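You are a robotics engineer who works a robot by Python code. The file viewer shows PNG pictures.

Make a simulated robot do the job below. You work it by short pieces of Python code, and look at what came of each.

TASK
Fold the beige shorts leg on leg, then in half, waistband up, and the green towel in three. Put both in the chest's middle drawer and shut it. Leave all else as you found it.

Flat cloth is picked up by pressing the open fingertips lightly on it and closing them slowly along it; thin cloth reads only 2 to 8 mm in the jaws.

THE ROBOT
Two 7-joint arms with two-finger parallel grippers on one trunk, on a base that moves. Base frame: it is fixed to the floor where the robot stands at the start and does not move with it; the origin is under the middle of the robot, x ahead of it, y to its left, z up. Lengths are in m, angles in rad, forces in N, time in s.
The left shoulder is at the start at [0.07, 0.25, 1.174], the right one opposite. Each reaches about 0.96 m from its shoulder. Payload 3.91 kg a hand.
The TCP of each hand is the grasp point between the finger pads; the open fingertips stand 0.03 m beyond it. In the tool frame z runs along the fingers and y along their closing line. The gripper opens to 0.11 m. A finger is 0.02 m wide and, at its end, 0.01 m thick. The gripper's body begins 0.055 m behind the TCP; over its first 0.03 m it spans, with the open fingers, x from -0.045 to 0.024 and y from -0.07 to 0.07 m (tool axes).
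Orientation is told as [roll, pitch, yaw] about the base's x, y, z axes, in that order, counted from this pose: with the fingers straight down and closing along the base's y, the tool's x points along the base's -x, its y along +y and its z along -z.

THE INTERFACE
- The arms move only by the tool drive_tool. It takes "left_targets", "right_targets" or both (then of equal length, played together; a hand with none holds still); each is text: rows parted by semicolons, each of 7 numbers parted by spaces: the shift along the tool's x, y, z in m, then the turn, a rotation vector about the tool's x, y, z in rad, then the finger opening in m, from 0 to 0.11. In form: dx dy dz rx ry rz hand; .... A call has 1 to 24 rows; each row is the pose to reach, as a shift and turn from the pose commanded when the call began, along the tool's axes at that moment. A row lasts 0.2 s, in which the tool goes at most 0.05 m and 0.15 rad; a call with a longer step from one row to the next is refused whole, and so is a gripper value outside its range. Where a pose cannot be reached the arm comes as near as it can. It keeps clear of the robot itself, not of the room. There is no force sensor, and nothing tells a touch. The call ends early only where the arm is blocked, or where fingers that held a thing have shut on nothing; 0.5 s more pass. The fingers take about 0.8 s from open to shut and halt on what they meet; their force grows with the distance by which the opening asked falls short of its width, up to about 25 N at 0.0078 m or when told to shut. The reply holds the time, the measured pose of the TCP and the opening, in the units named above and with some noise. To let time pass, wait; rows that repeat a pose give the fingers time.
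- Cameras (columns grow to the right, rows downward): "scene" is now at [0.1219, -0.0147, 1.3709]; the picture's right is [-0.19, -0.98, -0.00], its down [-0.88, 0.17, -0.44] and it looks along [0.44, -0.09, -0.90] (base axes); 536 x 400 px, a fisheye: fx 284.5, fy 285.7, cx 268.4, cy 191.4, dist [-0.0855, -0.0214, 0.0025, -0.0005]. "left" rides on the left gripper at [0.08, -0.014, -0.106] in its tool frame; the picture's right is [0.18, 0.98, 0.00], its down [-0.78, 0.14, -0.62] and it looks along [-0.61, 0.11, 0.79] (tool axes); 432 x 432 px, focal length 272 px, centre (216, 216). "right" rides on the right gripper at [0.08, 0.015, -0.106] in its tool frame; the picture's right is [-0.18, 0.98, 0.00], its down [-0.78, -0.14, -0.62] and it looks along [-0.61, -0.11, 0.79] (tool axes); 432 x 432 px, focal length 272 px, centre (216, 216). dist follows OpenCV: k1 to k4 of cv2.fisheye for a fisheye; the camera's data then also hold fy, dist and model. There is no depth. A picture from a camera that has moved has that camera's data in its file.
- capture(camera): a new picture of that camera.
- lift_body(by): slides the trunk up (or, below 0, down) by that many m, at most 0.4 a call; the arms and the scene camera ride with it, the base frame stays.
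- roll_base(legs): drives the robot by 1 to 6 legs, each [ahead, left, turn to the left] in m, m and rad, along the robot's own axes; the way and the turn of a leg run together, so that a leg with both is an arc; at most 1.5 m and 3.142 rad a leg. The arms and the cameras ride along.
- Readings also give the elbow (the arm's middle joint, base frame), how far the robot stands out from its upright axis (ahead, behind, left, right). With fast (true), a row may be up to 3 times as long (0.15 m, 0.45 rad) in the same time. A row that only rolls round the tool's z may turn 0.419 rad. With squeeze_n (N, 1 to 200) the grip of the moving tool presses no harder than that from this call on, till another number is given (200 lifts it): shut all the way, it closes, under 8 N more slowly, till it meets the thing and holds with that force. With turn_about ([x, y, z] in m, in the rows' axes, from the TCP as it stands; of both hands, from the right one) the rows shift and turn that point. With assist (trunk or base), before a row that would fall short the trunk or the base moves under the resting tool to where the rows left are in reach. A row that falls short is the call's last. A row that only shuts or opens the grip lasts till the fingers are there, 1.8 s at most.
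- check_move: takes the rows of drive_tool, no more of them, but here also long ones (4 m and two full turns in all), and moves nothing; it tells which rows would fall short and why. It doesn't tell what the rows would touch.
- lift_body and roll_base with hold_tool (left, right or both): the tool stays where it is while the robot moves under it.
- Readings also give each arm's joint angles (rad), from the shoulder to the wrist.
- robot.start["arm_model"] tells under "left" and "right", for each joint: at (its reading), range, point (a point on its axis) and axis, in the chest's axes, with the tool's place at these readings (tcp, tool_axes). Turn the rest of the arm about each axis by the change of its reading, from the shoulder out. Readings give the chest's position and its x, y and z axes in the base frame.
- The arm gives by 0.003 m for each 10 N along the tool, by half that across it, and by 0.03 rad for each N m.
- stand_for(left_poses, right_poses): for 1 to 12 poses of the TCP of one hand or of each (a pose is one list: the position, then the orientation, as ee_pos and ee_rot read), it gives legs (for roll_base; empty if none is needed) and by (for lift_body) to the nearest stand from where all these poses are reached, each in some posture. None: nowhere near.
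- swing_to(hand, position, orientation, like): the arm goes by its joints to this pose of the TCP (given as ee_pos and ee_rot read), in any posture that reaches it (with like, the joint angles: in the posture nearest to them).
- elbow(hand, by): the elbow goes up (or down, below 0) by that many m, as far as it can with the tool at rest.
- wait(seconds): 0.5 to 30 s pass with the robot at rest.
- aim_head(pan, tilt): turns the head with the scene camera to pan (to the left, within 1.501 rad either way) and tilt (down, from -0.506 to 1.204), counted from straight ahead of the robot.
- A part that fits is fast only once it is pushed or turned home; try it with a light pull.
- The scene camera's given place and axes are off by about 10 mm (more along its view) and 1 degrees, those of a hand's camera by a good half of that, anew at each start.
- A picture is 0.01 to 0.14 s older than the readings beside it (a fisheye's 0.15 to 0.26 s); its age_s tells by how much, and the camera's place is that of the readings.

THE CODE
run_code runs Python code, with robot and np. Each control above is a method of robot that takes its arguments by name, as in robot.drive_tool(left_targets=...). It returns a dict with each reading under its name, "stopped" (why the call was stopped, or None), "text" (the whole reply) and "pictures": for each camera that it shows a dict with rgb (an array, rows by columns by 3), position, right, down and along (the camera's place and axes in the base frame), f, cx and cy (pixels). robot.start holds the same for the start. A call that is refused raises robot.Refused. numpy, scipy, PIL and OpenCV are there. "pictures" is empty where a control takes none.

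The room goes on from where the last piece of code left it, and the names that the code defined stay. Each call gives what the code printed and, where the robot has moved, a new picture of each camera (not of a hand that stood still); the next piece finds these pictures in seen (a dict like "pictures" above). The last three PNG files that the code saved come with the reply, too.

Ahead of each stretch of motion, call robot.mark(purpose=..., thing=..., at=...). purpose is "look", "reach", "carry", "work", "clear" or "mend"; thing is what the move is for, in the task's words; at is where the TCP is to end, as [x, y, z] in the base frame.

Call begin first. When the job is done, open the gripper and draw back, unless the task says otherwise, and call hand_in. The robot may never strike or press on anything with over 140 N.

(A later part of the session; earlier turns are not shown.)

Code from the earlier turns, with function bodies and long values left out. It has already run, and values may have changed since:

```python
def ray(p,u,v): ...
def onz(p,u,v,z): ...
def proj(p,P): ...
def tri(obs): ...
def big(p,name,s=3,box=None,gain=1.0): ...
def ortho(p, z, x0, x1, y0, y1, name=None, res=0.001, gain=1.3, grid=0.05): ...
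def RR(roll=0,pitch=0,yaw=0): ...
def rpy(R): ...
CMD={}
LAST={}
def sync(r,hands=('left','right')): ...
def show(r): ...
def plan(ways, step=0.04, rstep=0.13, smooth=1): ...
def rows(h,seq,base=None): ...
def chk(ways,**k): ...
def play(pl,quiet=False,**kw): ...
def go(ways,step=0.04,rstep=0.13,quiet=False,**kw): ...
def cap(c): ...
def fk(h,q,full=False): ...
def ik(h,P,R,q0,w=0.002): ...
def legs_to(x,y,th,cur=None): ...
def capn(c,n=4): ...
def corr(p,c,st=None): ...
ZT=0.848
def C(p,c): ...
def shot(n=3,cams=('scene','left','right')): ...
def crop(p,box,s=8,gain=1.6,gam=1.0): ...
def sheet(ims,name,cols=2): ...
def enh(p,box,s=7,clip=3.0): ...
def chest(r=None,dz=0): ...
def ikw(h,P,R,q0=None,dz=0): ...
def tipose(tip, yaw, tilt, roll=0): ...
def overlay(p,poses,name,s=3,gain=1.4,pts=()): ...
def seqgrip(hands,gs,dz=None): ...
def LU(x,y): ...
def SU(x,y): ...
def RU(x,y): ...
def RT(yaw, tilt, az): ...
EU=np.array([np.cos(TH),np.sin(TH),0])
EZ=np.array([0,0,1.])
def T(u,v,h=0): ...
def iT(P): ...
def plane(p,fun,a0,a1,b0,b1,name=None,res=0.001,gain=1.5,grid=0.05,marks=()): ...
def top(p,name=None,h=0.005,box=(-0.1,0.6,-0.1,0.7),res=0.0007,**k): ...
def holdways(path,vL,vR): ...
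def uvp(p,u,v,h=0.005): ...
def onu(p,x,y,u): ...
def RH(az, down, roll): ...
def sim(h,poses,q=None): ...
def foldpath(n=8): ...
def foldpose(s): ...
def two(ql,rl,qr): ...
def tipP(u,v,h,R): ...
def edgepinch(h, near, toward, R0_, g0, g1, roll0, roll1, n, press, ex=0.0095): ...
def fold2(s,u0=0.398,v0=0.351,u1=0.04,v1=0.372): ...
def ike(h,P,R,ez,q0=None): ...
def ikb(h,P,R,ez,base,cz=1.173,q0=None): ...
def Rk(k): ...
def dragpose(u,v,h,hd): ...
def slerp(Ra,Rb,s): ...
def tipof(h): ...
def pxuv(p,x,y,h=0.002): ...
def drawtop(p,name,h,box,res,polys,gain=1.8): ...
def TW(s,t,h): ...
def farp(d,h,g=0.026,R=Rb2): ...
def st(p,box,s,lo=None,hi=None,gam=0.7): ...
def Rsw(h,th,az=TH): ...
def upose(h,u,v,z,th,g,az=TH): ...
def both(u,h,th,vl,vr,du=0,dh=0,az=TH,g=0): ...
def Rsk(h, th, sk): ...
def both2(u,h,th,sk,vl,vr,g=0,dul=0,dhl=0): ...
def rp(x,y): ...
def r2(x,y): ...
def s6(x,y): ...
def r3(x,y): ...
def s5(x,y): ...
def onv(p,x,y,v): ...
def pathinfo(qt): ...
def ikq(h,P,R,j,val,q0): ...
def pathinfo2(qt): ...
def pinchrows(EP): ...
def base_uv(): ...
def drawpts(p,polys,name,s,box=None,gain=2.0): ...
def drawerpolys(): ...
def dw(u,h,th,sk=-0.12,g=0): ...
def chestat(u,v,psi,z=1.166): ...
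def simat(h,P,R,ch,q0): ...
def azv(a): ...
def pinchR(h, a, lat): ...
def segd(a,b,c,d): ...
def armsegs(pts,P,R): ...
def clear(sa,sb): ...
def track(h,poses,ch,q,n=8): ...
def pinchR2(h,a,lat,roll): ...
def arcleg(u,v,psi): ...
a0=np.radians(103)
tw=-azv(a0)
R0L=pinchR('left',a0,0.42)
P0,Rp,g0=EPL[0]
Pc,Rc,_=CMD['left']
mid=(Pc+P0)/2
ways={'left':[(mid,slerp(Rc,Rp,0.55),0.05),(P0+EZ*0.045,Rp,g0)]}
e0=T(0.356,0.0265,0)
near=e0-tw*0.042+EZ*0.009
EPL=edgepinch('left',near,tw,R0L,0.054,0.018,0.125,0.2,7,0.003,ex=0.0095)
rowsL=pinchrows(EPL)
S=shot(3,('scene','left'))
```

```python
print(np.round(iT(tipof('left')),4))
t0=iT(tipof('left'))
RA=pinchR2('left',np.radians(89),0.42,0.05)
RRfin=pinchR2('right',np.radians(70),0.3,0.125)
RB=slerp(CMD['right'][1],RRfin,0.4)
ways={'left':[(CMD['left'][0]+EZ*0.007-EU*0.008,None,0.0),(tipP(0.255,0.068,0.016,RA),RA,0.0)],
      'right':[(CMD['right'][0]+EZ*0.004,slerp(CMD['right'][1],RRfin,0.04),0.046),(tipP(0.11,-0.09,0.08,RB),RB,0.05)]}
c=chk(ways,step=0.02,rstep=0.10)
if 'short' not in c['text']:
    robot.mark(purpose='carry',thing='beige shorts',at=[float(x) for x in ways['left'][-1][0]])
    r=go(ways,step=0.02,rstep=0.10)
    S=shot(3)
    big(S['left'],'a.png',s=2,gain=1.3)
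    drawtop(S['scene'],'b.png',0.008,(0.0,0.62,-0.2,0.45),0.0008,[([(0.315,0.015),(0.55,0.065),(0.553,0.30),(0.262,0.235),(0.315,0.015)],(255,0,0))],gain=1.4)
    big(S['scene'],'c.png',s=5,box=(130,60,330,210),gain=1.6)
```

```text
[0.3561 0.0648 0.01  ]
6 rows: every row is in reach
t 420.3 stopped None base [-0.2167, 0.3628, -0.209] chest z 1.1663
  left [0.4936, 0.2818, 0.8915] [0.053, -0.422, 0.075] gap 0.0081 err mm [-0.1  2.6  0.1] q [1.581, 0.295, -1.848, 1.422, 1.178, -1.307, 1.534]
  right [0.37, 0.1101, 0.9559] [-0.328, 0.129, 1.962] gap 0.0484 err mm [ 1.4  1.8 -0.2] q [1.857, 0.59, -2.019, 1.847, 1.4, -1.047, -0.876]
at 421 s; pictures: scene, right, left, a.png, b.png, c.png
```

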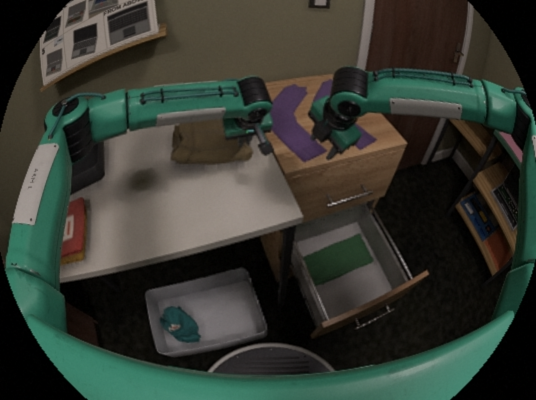

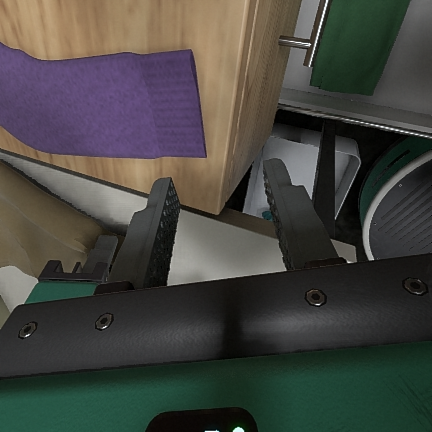

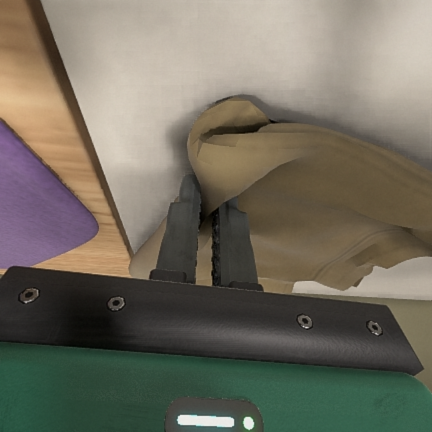

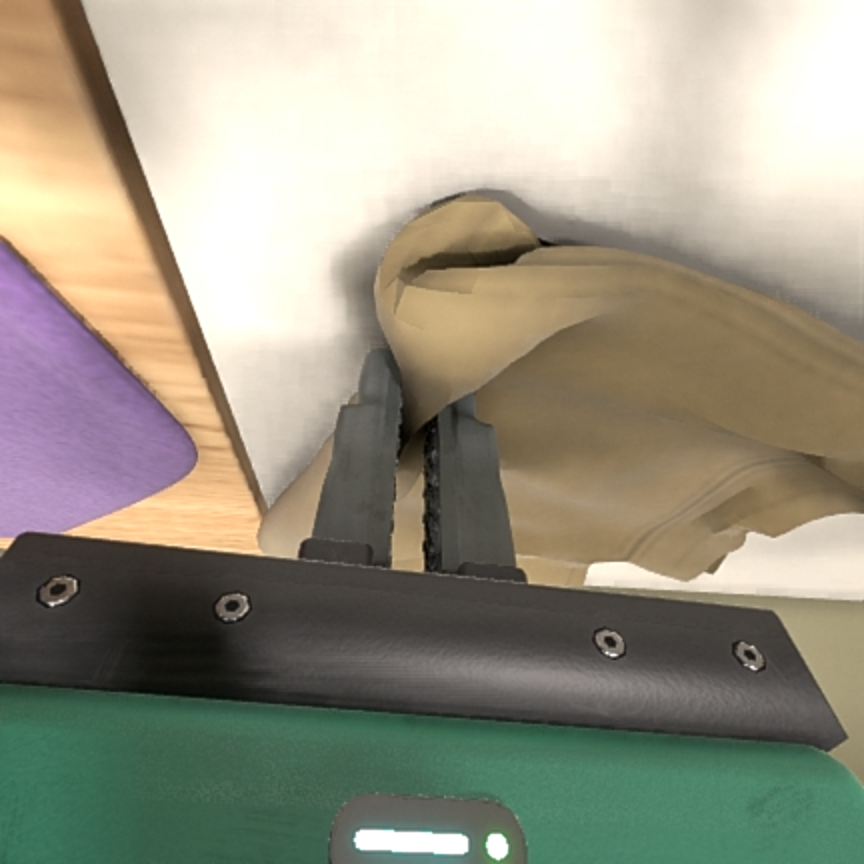

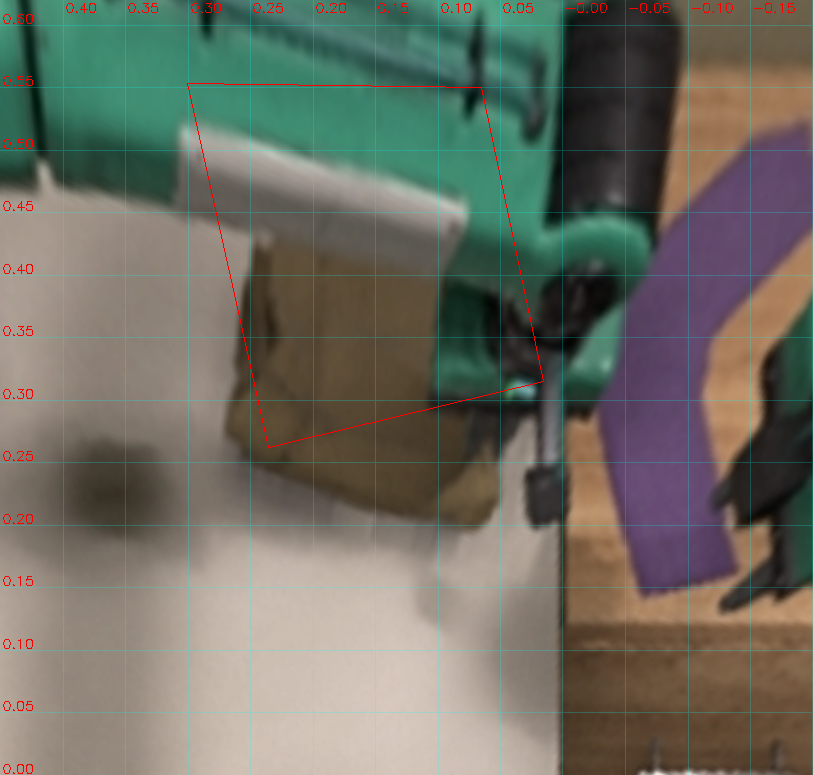

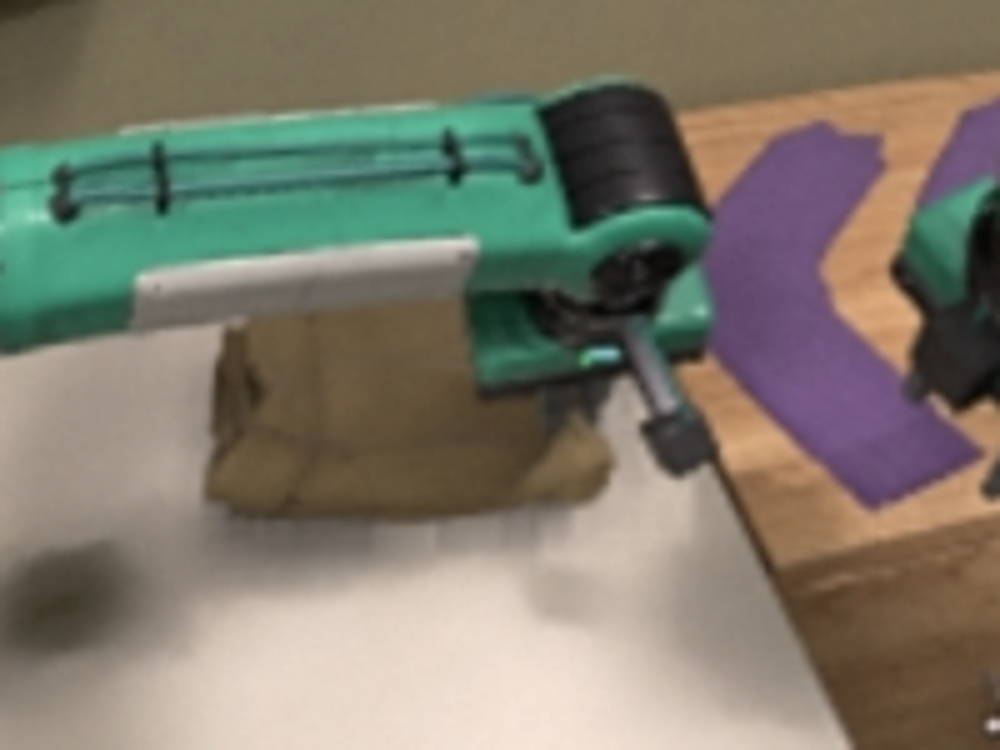

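```python
for h in (0.003,0.008): print(pxuv(S['left'],130,265,h), pxuv(S['left'],131,257,0))
big(S['right'],'a.png',s=4,box=(0,130,230,330),gain=1.8)
drawtop(S['right'],'b.png',0.004,(0.1,0.6,-0.15,0.3),0.0006,[],gain=1.8)
```

```text
[ 0.4582 -0.0029  0.003 ] [0.4358 0.0008 0.    ]
[0.4411 0.0003 0.008 ] [0.4358 0.0008 0.    ]
at 421 s; pictures: a.png, b.png
```

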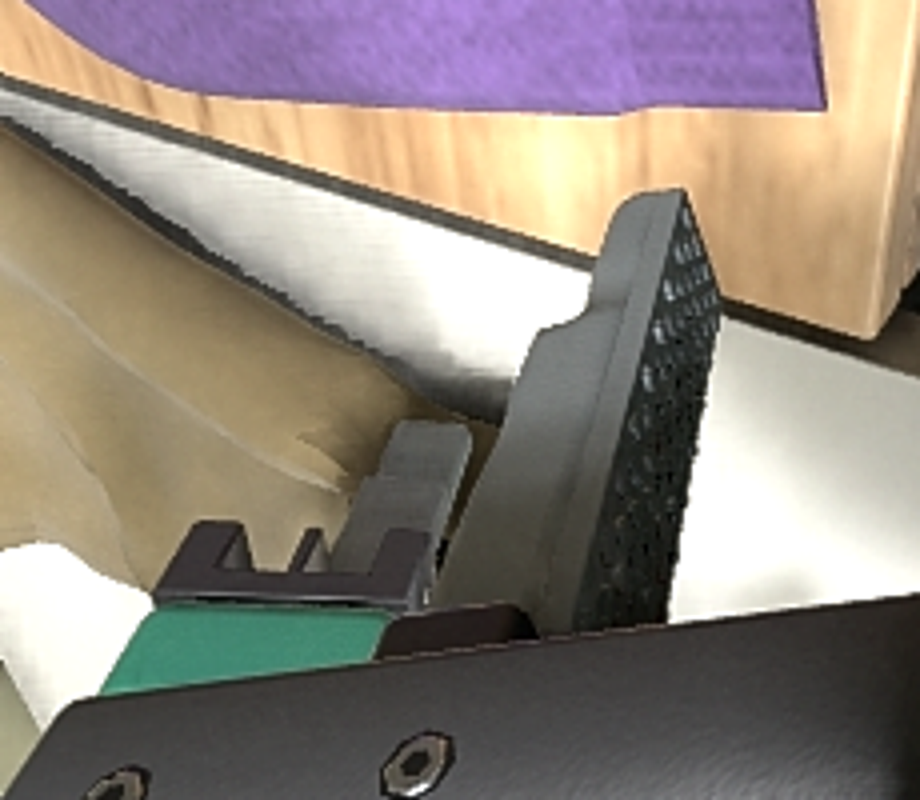

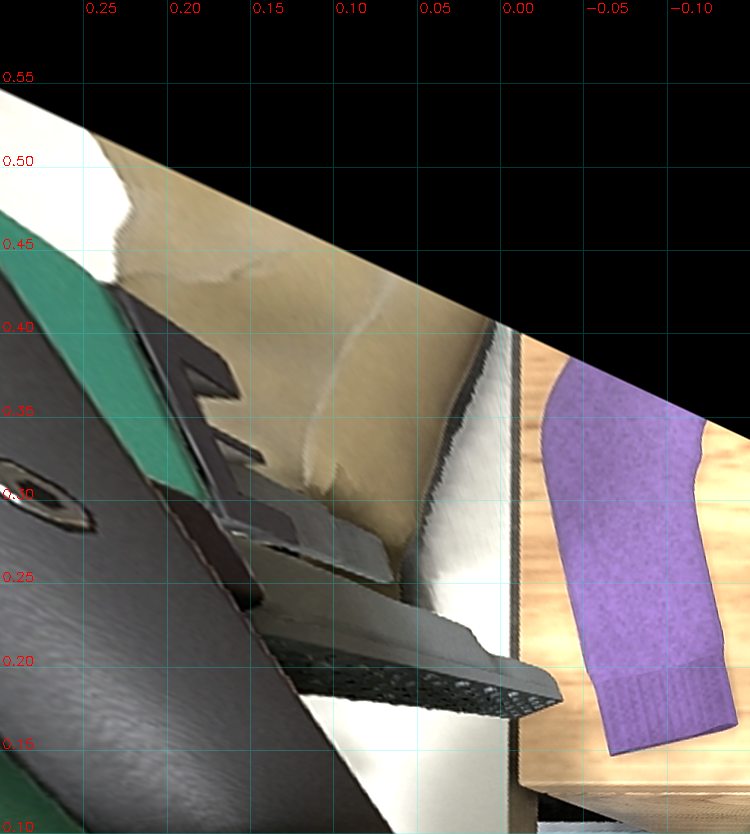

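```python
RA2=pinchR2('left',np.radians(47),0.28,0.03); RA1=slerp(CMD['left'][1],RA2,0.55)
RRfin=pinchR2('right',np.radians(40),0.12,0.125)
RB=slerp(CMD['right'][1],RRfin,0.55)
ways={'left':[(tipP(0.212,0.12,0.017,RA1),RA1,0.0),(tipP(0.175,0.18,0.017,RA2),RA2,0.0)],
      'right':[(tipP(0.19,-0.08,0.075,RB),RB,0.053),(tipP(0.255,0.015,0.06,RRfin),RRfin,0.056)]}
c=chk(ways,step=0.025,rstep=0.09)
ch=chest(); pl=plan(ways,step=0.025,rstep=0.09); q1=np.array(LAST['left_joint angles']); q2=np.array(LAST['right_joint angles'])
for (Pl,Rl,_),(Pr,Rr_,_) in zip(pl['left'],pl['right']):
    q1,e1,p1=simat('left',Pl,Rl,ch,q1); q2,e2,p2=simat('right',Pr,Rr_,ch,q2)
    print(round(clear(armsegs(p1,Pl,Rl),armsegs(p2,Pr,Rr_)),3),end=' ')
if 'short' not in c['text']:
    robot.mark(purpose='carry',thing='beige shorts',at=[float(x) for x in ways['left'][-1][0]])
    r=go(ways,step=0.025,rstep=0.09)
    S=shot(3)
    big(S['right'],'a.png',s=2,gain=1.6)
    drawtop(S['right'],'b.png',0.004,(0.05,0.55,-0.1,0.4),0.0006,[],gain=1.8)
    big(S['scene'],'c.png',s=5,box=(130,60,330,210),gain=1.6)
```

```text
10 rows: every row is in reach
0.074 0.08 0.089 0.101 0.113 0.109 0.105 0.104 0.103 0.105 t 424.0 stopped None base [-0.2167, 0.3628, -0.209] chest z 1.1653
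  left [0.4069, 0.3903, 0.893] [0.028, -0.284, -0.648] gap 0.0078 err mm [ 0.1  1.8 -0.8] q [1.63, 0.696, -1.88, 1.869, 1.295, -1.114, 0.82]
  right [0.5074, 0.2303, 0.9371] [-0.121, 0.119, 2.363] gap 0.0545 err mm [ 0.9  1.5 -0.5] q [1.693, 0.096, -1.915, 1.087, 1.719, -1.21, -1.604]
at 424 s; pictures: scene, right, left, a.png, b.png, c.png
```

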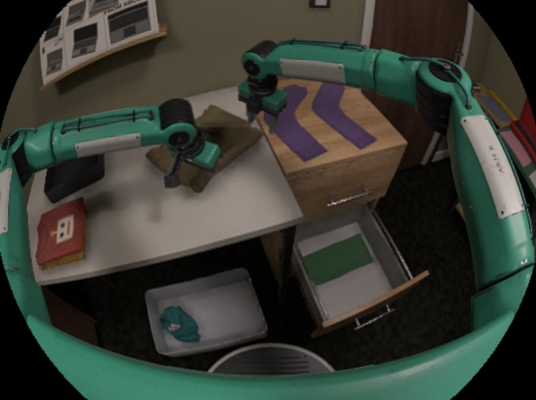

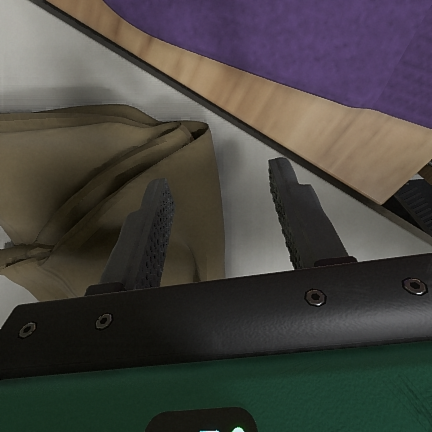

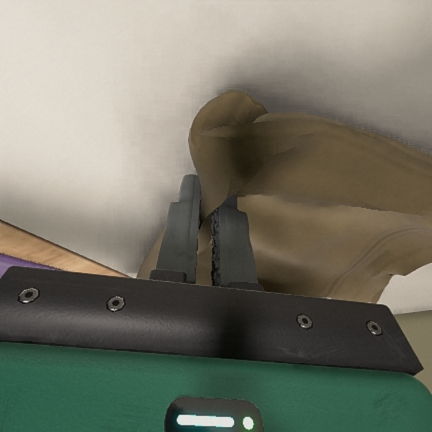

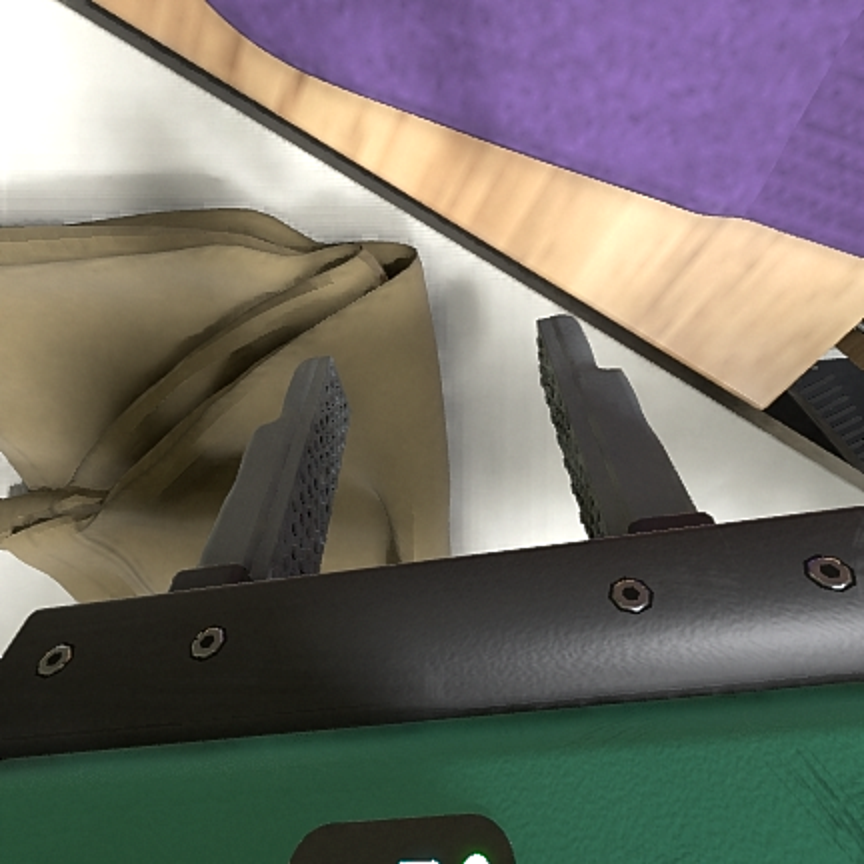

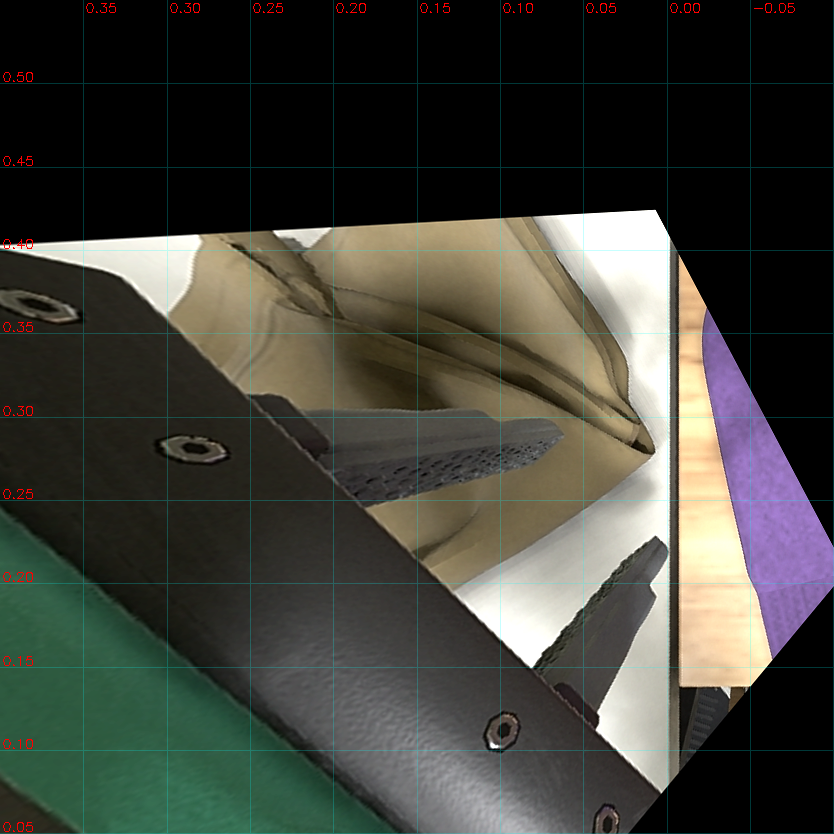

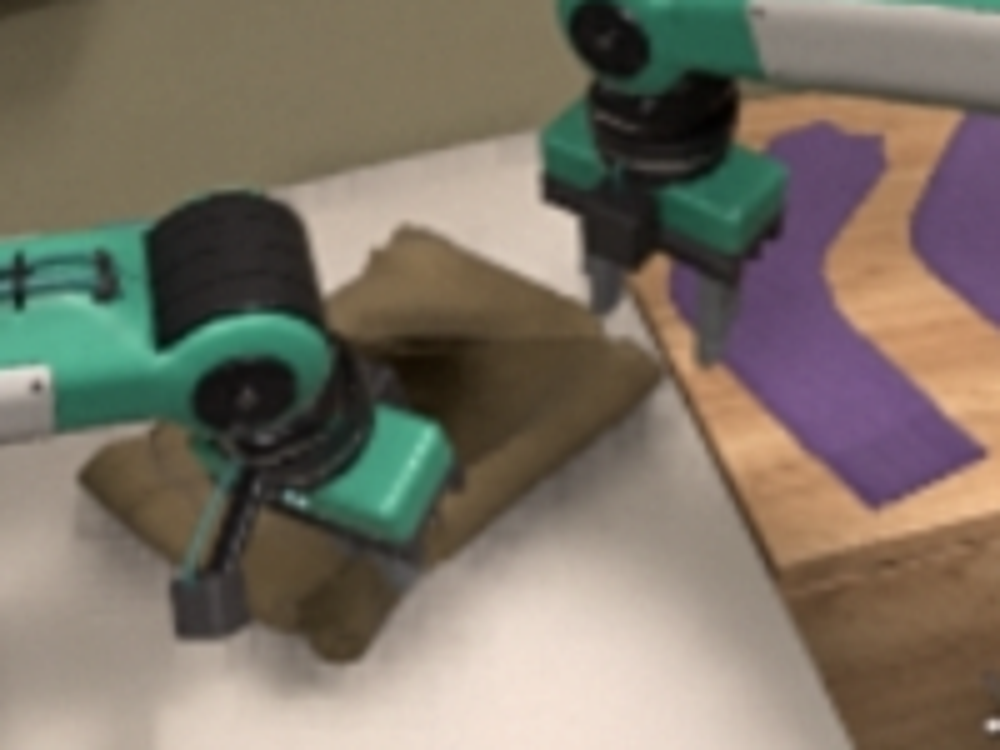

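```python
for px in [(207,123),(221,190),(225,250),(225,275)]:
    print(px,pxuv(S['right'],*px,0.005),pxuv(S['right'],*px,0.01))
aR=np.radians(35); twR=-azv(aR)
R0R=pinchR('right',aR,0.1); print(np.round(R0R.T@EZ,2))
eR=T(0.2535,0.0505,0); nearR=eR-twR*0.042+EZ*0.009
EPR=edgepinch('right',nearR,twR,R0R,0.058,0.018,0.125,0.2,7,0.003,ex=-0.0095)
overlay(S['right'],[EPR[0]],'a.png',s=2,gain=1.8,pts=[eR+EZ*0.005])
rowsR=pinchrows(EPR)
c=chk({'right':rowsR})
```

```text
(207, 123) [0.2799 0.0063 0.005 ] [0.2798 0.0048 0.01  ]
(221, 190) [0.2465 0.0462 0.005 ] [0.2472 0.0436 0.01  ]
(225, 250) [0.2137 0.0973 0.005 ] [0.2153 0.0934 0.01  ]
(225, 275) [0.1983 0.1244 0.005 ] [0.2003 0.1198 0.01  ]
[ 0.1  0.  -1. ]
3 rows: every row is in reach
at 424 s; pictures: scene, a.png
```

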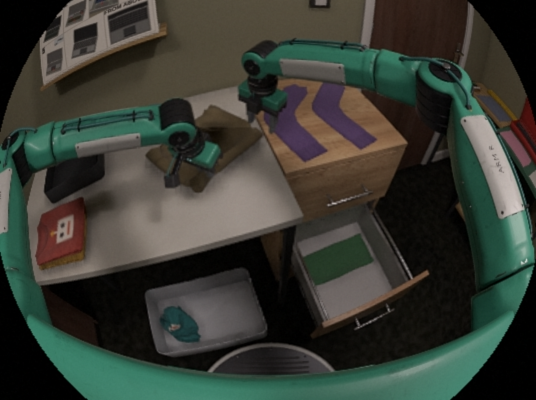

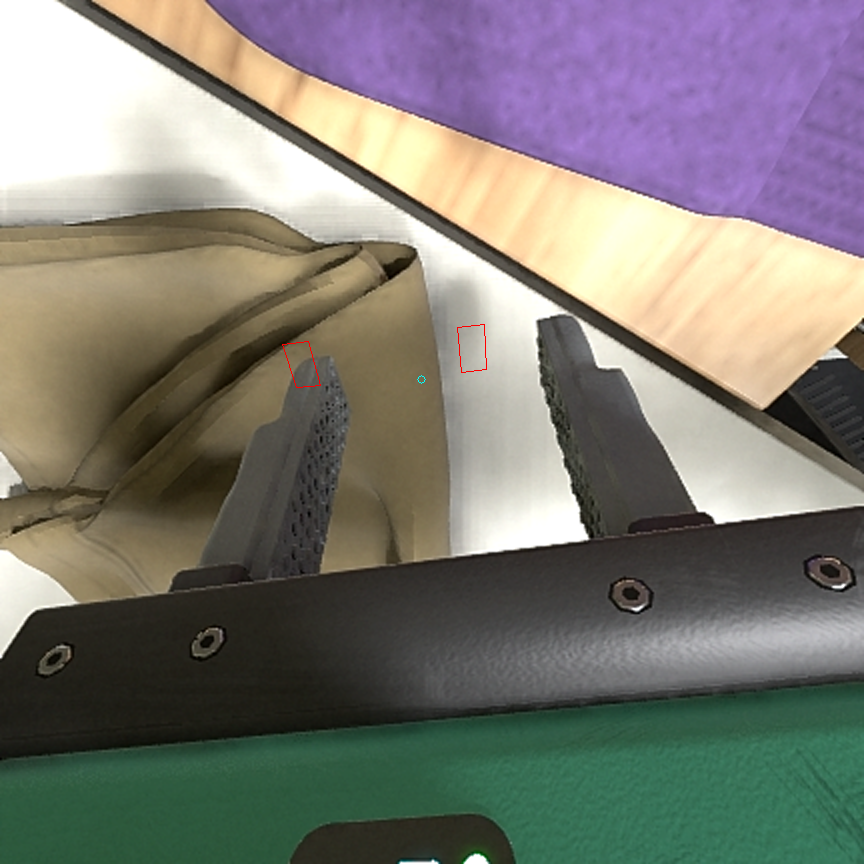

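```python
eR=T(0.2450,0.0492,0); nearR=eR-twR*0.042+EZ*0.009
EPR=edgepinch('right',nearR,twR,R0R,0.057,0.018,0.125,0.2,7,0.003,ex=-0.0095)
rowsR=pinchrows(EPR)
Pc,Rc,_=CMD['right']; P1=rowsR[0][0]
mid=(Pc+P1)/2+EZ*0.008
rowsR=[(mid,slerp(Rc,rowsR[0][1],0.6),0.057)]+rowsR
robot.mark(purpose='reach',thing='beige shorts',at=[float(x) for x in rowsR[-1][0]])
r=play({'right':rowsR})
S=shot(3)
big(S['right'],'a.png',s=2,gain=1.8)
big(S['scene'],'c.png',s=5,box=(130,60,330,210),gain=1.6)
print(np.round(iT(tipof('left')),4),np.round(iT(tipof('right')),4))
```

```text
t 427.5 stopped None base [-0.2167, 0.3628, -0.209] chest z 1.1659
  left [0.4068, 0.39, 0.893] [0.028, -0.284, -0.648] gap 0.0078 err mm [-0.   1.5 -0.8] q [1.627, 0.695, -1.88, 1.866, 1.295, -1.112, 0.817]
  right [0.5266, 0.2798, 0.8884] [-0.202, 0.096, 2.274] gap 0.0087 err mm [0.4 1.7 4. ] q [1.593, -0.017, -1.915, 0.944, 1.684, -1.107, -1.524]
[0.175 0.18  0.017] [0.2815 0.0632 0.0071]
at 428 s; pictures: scene, right, a.png, c.png
```

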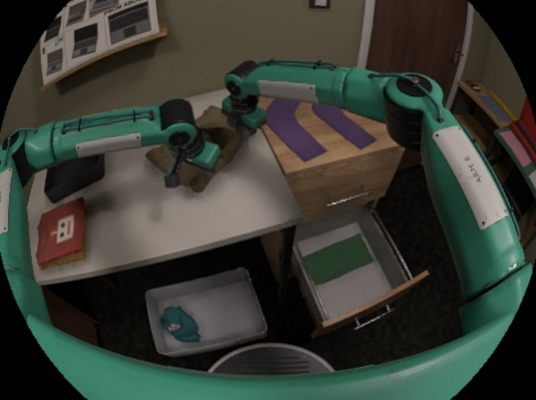

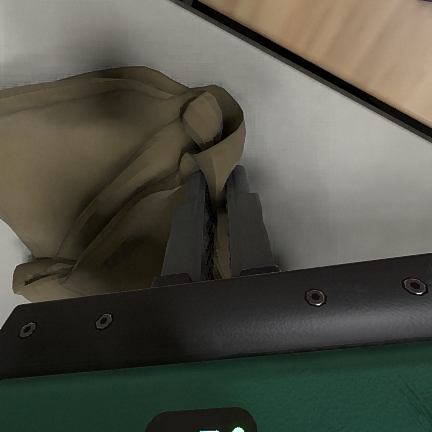

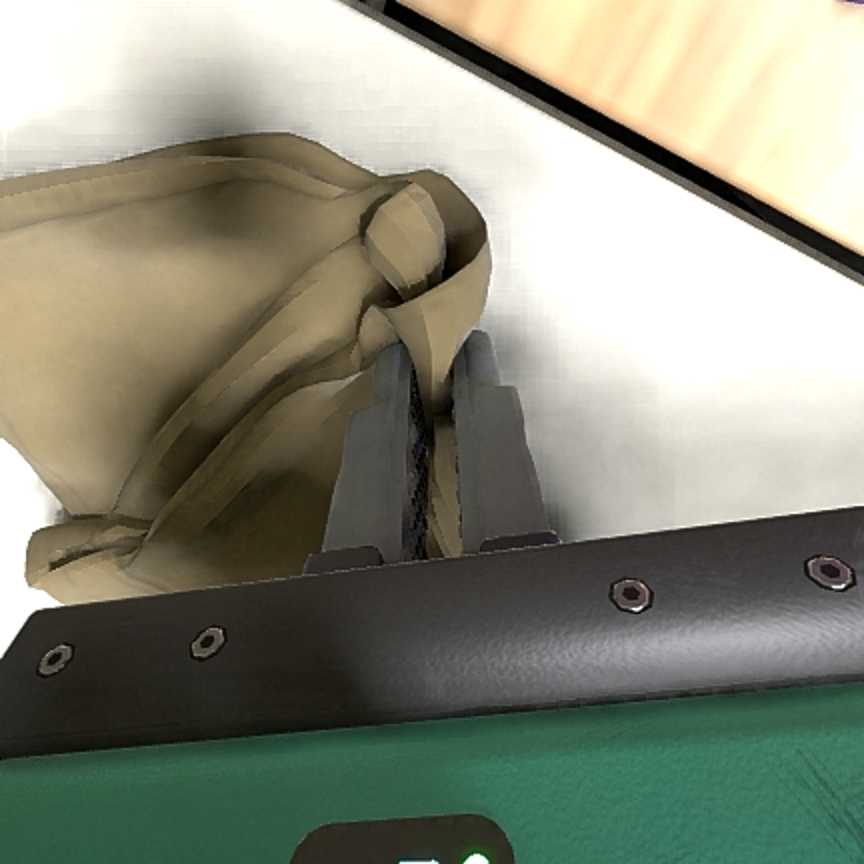

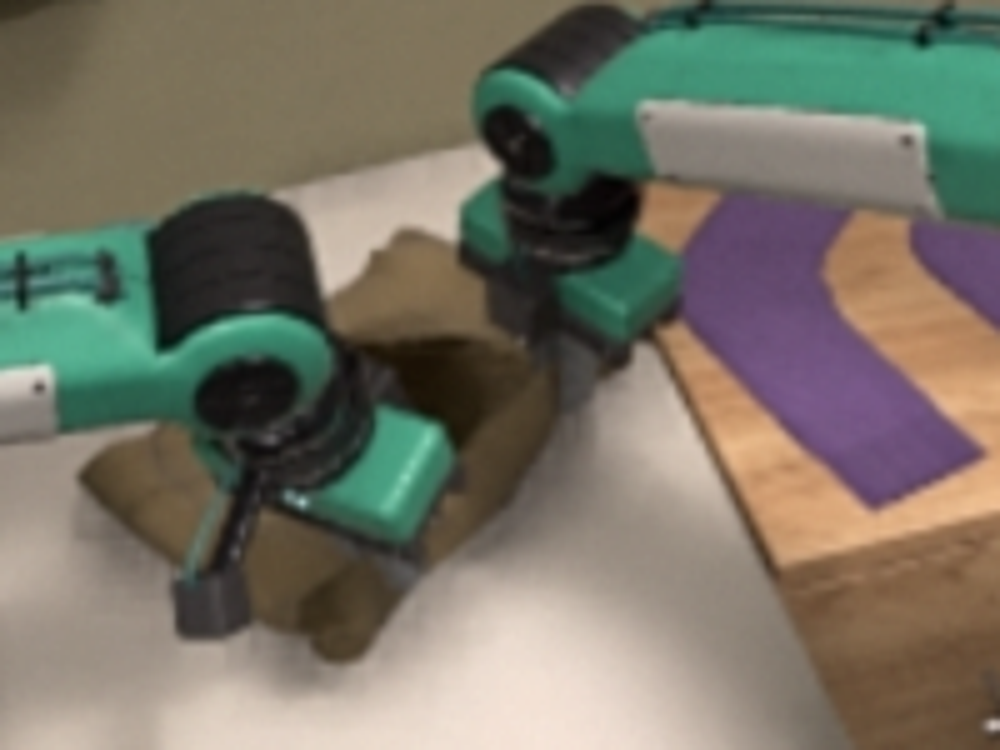

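```python
SP=0.159
def pair(cu,cv,h,ad,th,ll=0,lr=0,g=0.0,sp=None,dhl=0):
    sp=SP if sp is None else sp
    a=np.radians(ad); d=np.array([np.cos(a+np.pi/2),np.sin(a+np.pi/2)])*sp/2
    Rl,Rr=pinchR2('left',a,ll,th),pinchR2('right',a,lr,th)
    return (tipP(cu+d[0],cv+d[1],h+dhl,Rl),Rl,g),(tipP(cu-d[0],cv-d[1],h,Rr),Rr,g)
def pw(L): return {'left':[p[0] for p in L],'right':[p[1] for p in L]}
def simpair(pl,ch=None):
    ch=ch or chest(); q1=np.array(LAST['left_joint angles']); q2=np.array(LAST['right_joint angles']); cl=[]
    for (Pl,Rl,_),(Pr,Rr_,_) in zip(pl['left'],pl['right']):
        q1,e1,p1=simat('left',Pl,Rl,ch,q1); q2,e2,p2=simat('right',Pr,Rr_,ch,q2)
        cl.append(round(float(clear(armsegs(p1,Pl,Rl),armsegs(p2,Pr,Rr_))),3))
    print('clear',cl); print(np.round(q1,2),round(e1,4),np.round(iT(p1[3]),2),np.round(q2,2),round(e2,4),np.round(iT(p2[3]),2))
W1=[pair(0.232,0.125,0.05,41,0.22,0.2,0.06,dhl=0.003),pair(0.225,0.125,0.14,33,0.4,0.1,0.0)]
W2=[pair(0.185,0.11,0.22,12,0.5,0.04,0),pair(0.105,0.072,0.255,-18.3,0.6)]
c=chk(pw(W1+W2),step=0.025,rstep=0.09); simpair(plan(pw(W1+W2),0.025,0.09))
if 'short' not in c['text']:
    robot.mark(purpose='carry',thing='beige shorts',at=[float(x) for x in W2[-1][0][0]])
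    r=go(pw(W1),step=0.025,rstep=0.09)
    S=shot(3)
    big(S['right'],'a.png',s=2,gain=1.8); big(S['left'],'b.png',s=2,gain=1.5)
    big(S['scene'],'c.png',s=5,box=(130,30,330,210),gain=1.8)
```

```text
17 rows: every row is in reach
clear [0.072, 0.072, 0.072, 0.071, 0.07, 0.069, 0.067, 0.064, 0.061, 0.059, 0.057, 0.053, 0.05, 0.048, 0.047, 0.047, 0.049]
[ 2.07  0.61 -1.79  2.08  1.36 -1.37 -0.07] 0.0 [0.05 0.55 0.47] [ 2.16  0.46 -1.89  2.02  1.42 -1.28  0.02] 0.0 [-0.22 -0.28  0.52]
t 430.6 stopped None base [-0.2167, 0.3628, -0.209] chest z 1.1663
  left [0.4082, 0.3929, 1.0144] [0.4, -0.096, -0.916] gap 0.0078 err mm [-0.3  1.4 -1.1] q [1.894, 0.565, -1.904, 1.881, 1.391, -1.485, 0.62]
  right [0.5113, 0.2674, 1.0147] [-0.398, 0.001, 2.257] gap 0.0072 err mm [ 0.3  1.3 -0.9] q [1.747, 0.176, -1.794, 1.21, 1.751, -1.058, -1.449]
at 431 s; pictures: scene, right, left, a.png, b.png, c.png
```

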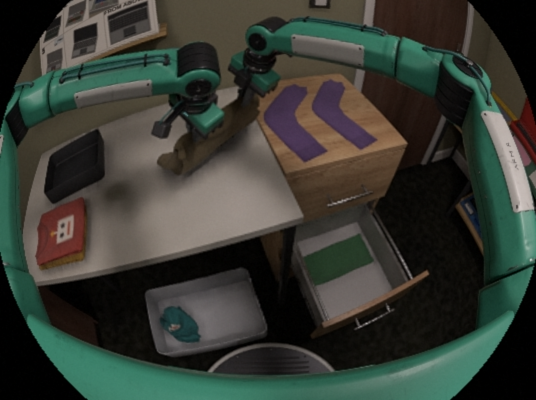

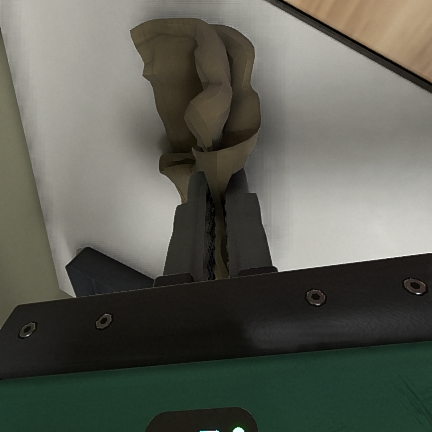

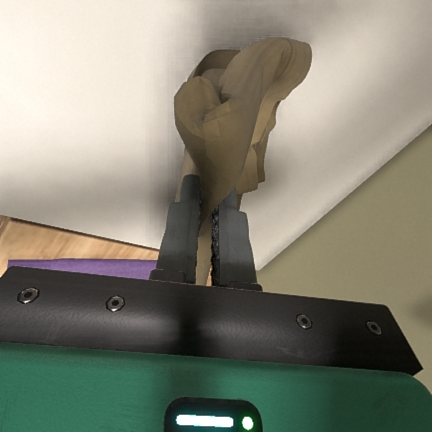

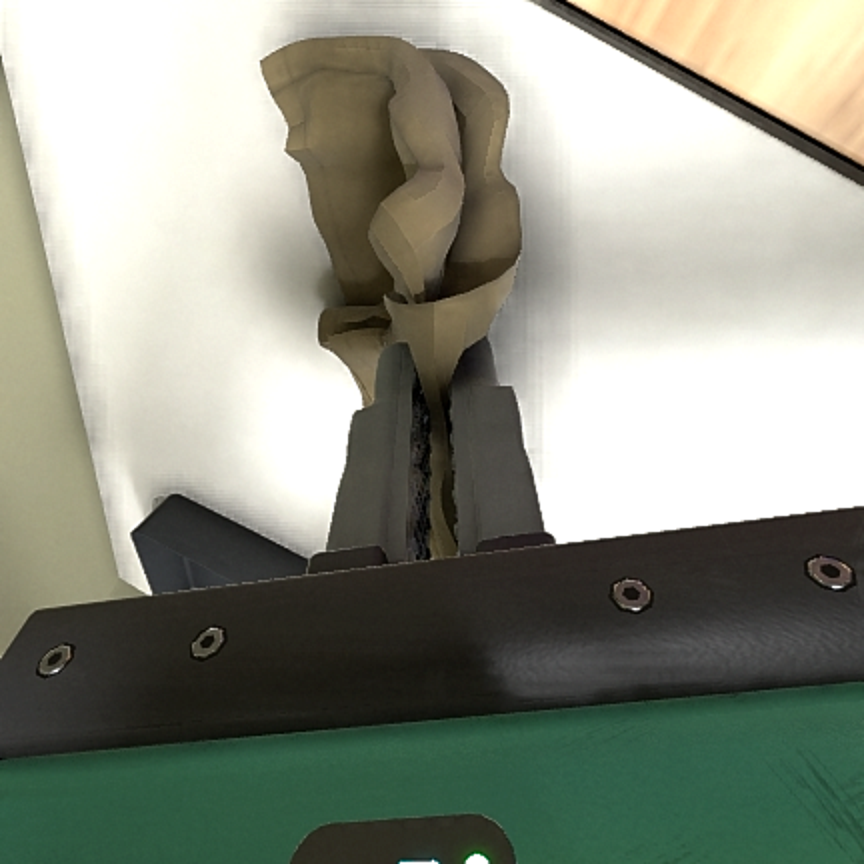

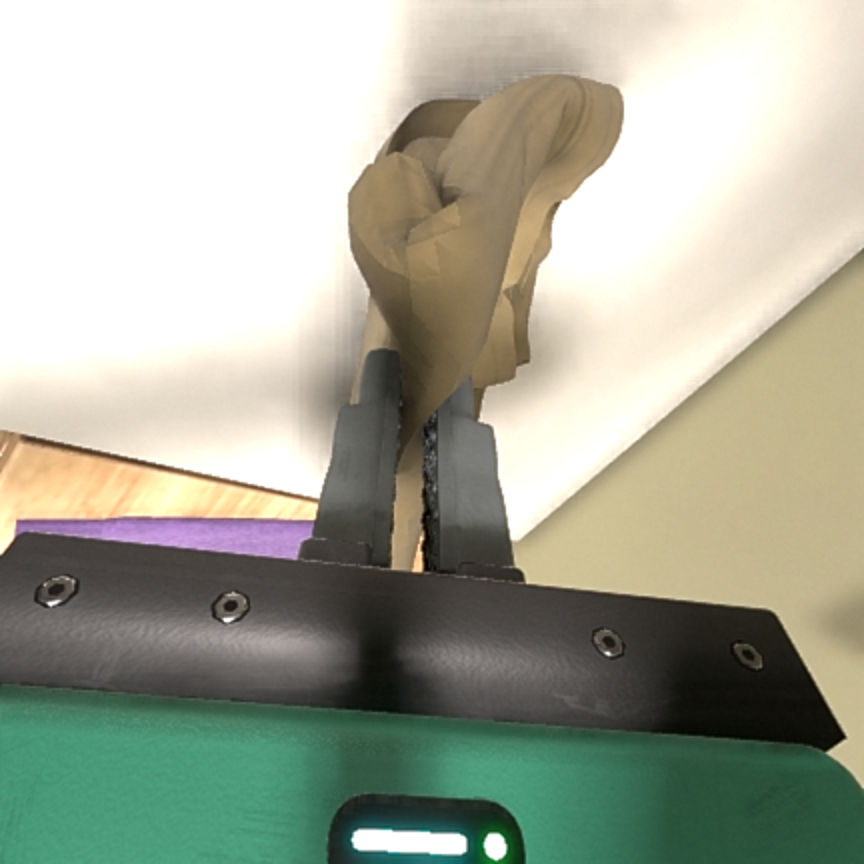

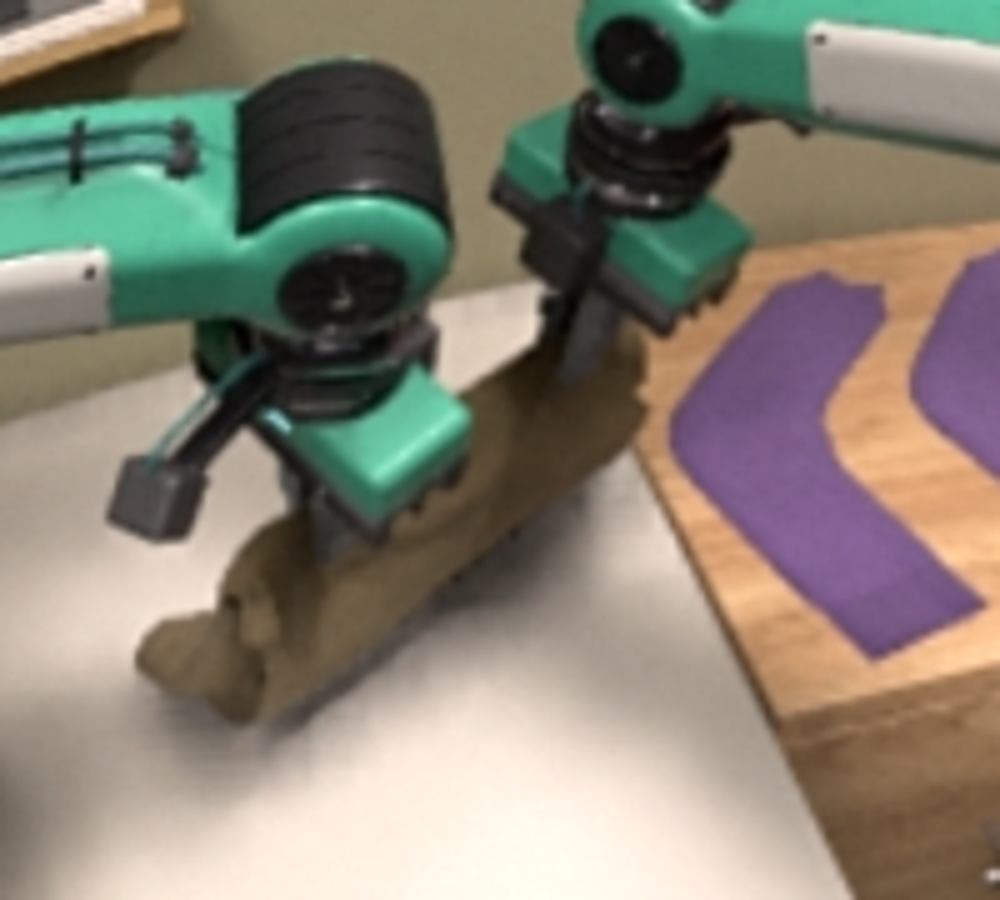

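```python
r=go(pw(W2),step=0.025,rstep=0.085)
S=shot(3)
big(S['right'],'a.png',s=2,gain=1.8); big(S['left'],'b.png',s=2,gain=1.5)
big(S['scene'],'c.png',s=5,box=(160,0,380,200),gain=1.8)
```

```text
t 434.0 stopped None base [-0.2167, 0.3628, -0.209] chest z 1.1649
  left [0.3563, 0.3534, 1.1268] [0.597, 0.0, -1.778] gap 0.0075 err mm [ 0.1  2.9 -1. ] q [2.075, 0.623, -1.792, 2.093, 1.361, -1.372, -0.072]
  right [0.3241, 0.1973, 1.1271] [-0.595, 0.0, 1.361] gap 0.007 err mm [ 0.9  2.4 -0.7] q [2.203, 0.436, -1.925, 2.019, 1.447, -1.251, 0.028]
at 436 s; pictures: scene, right, left, a.png, b.png, c.png
```

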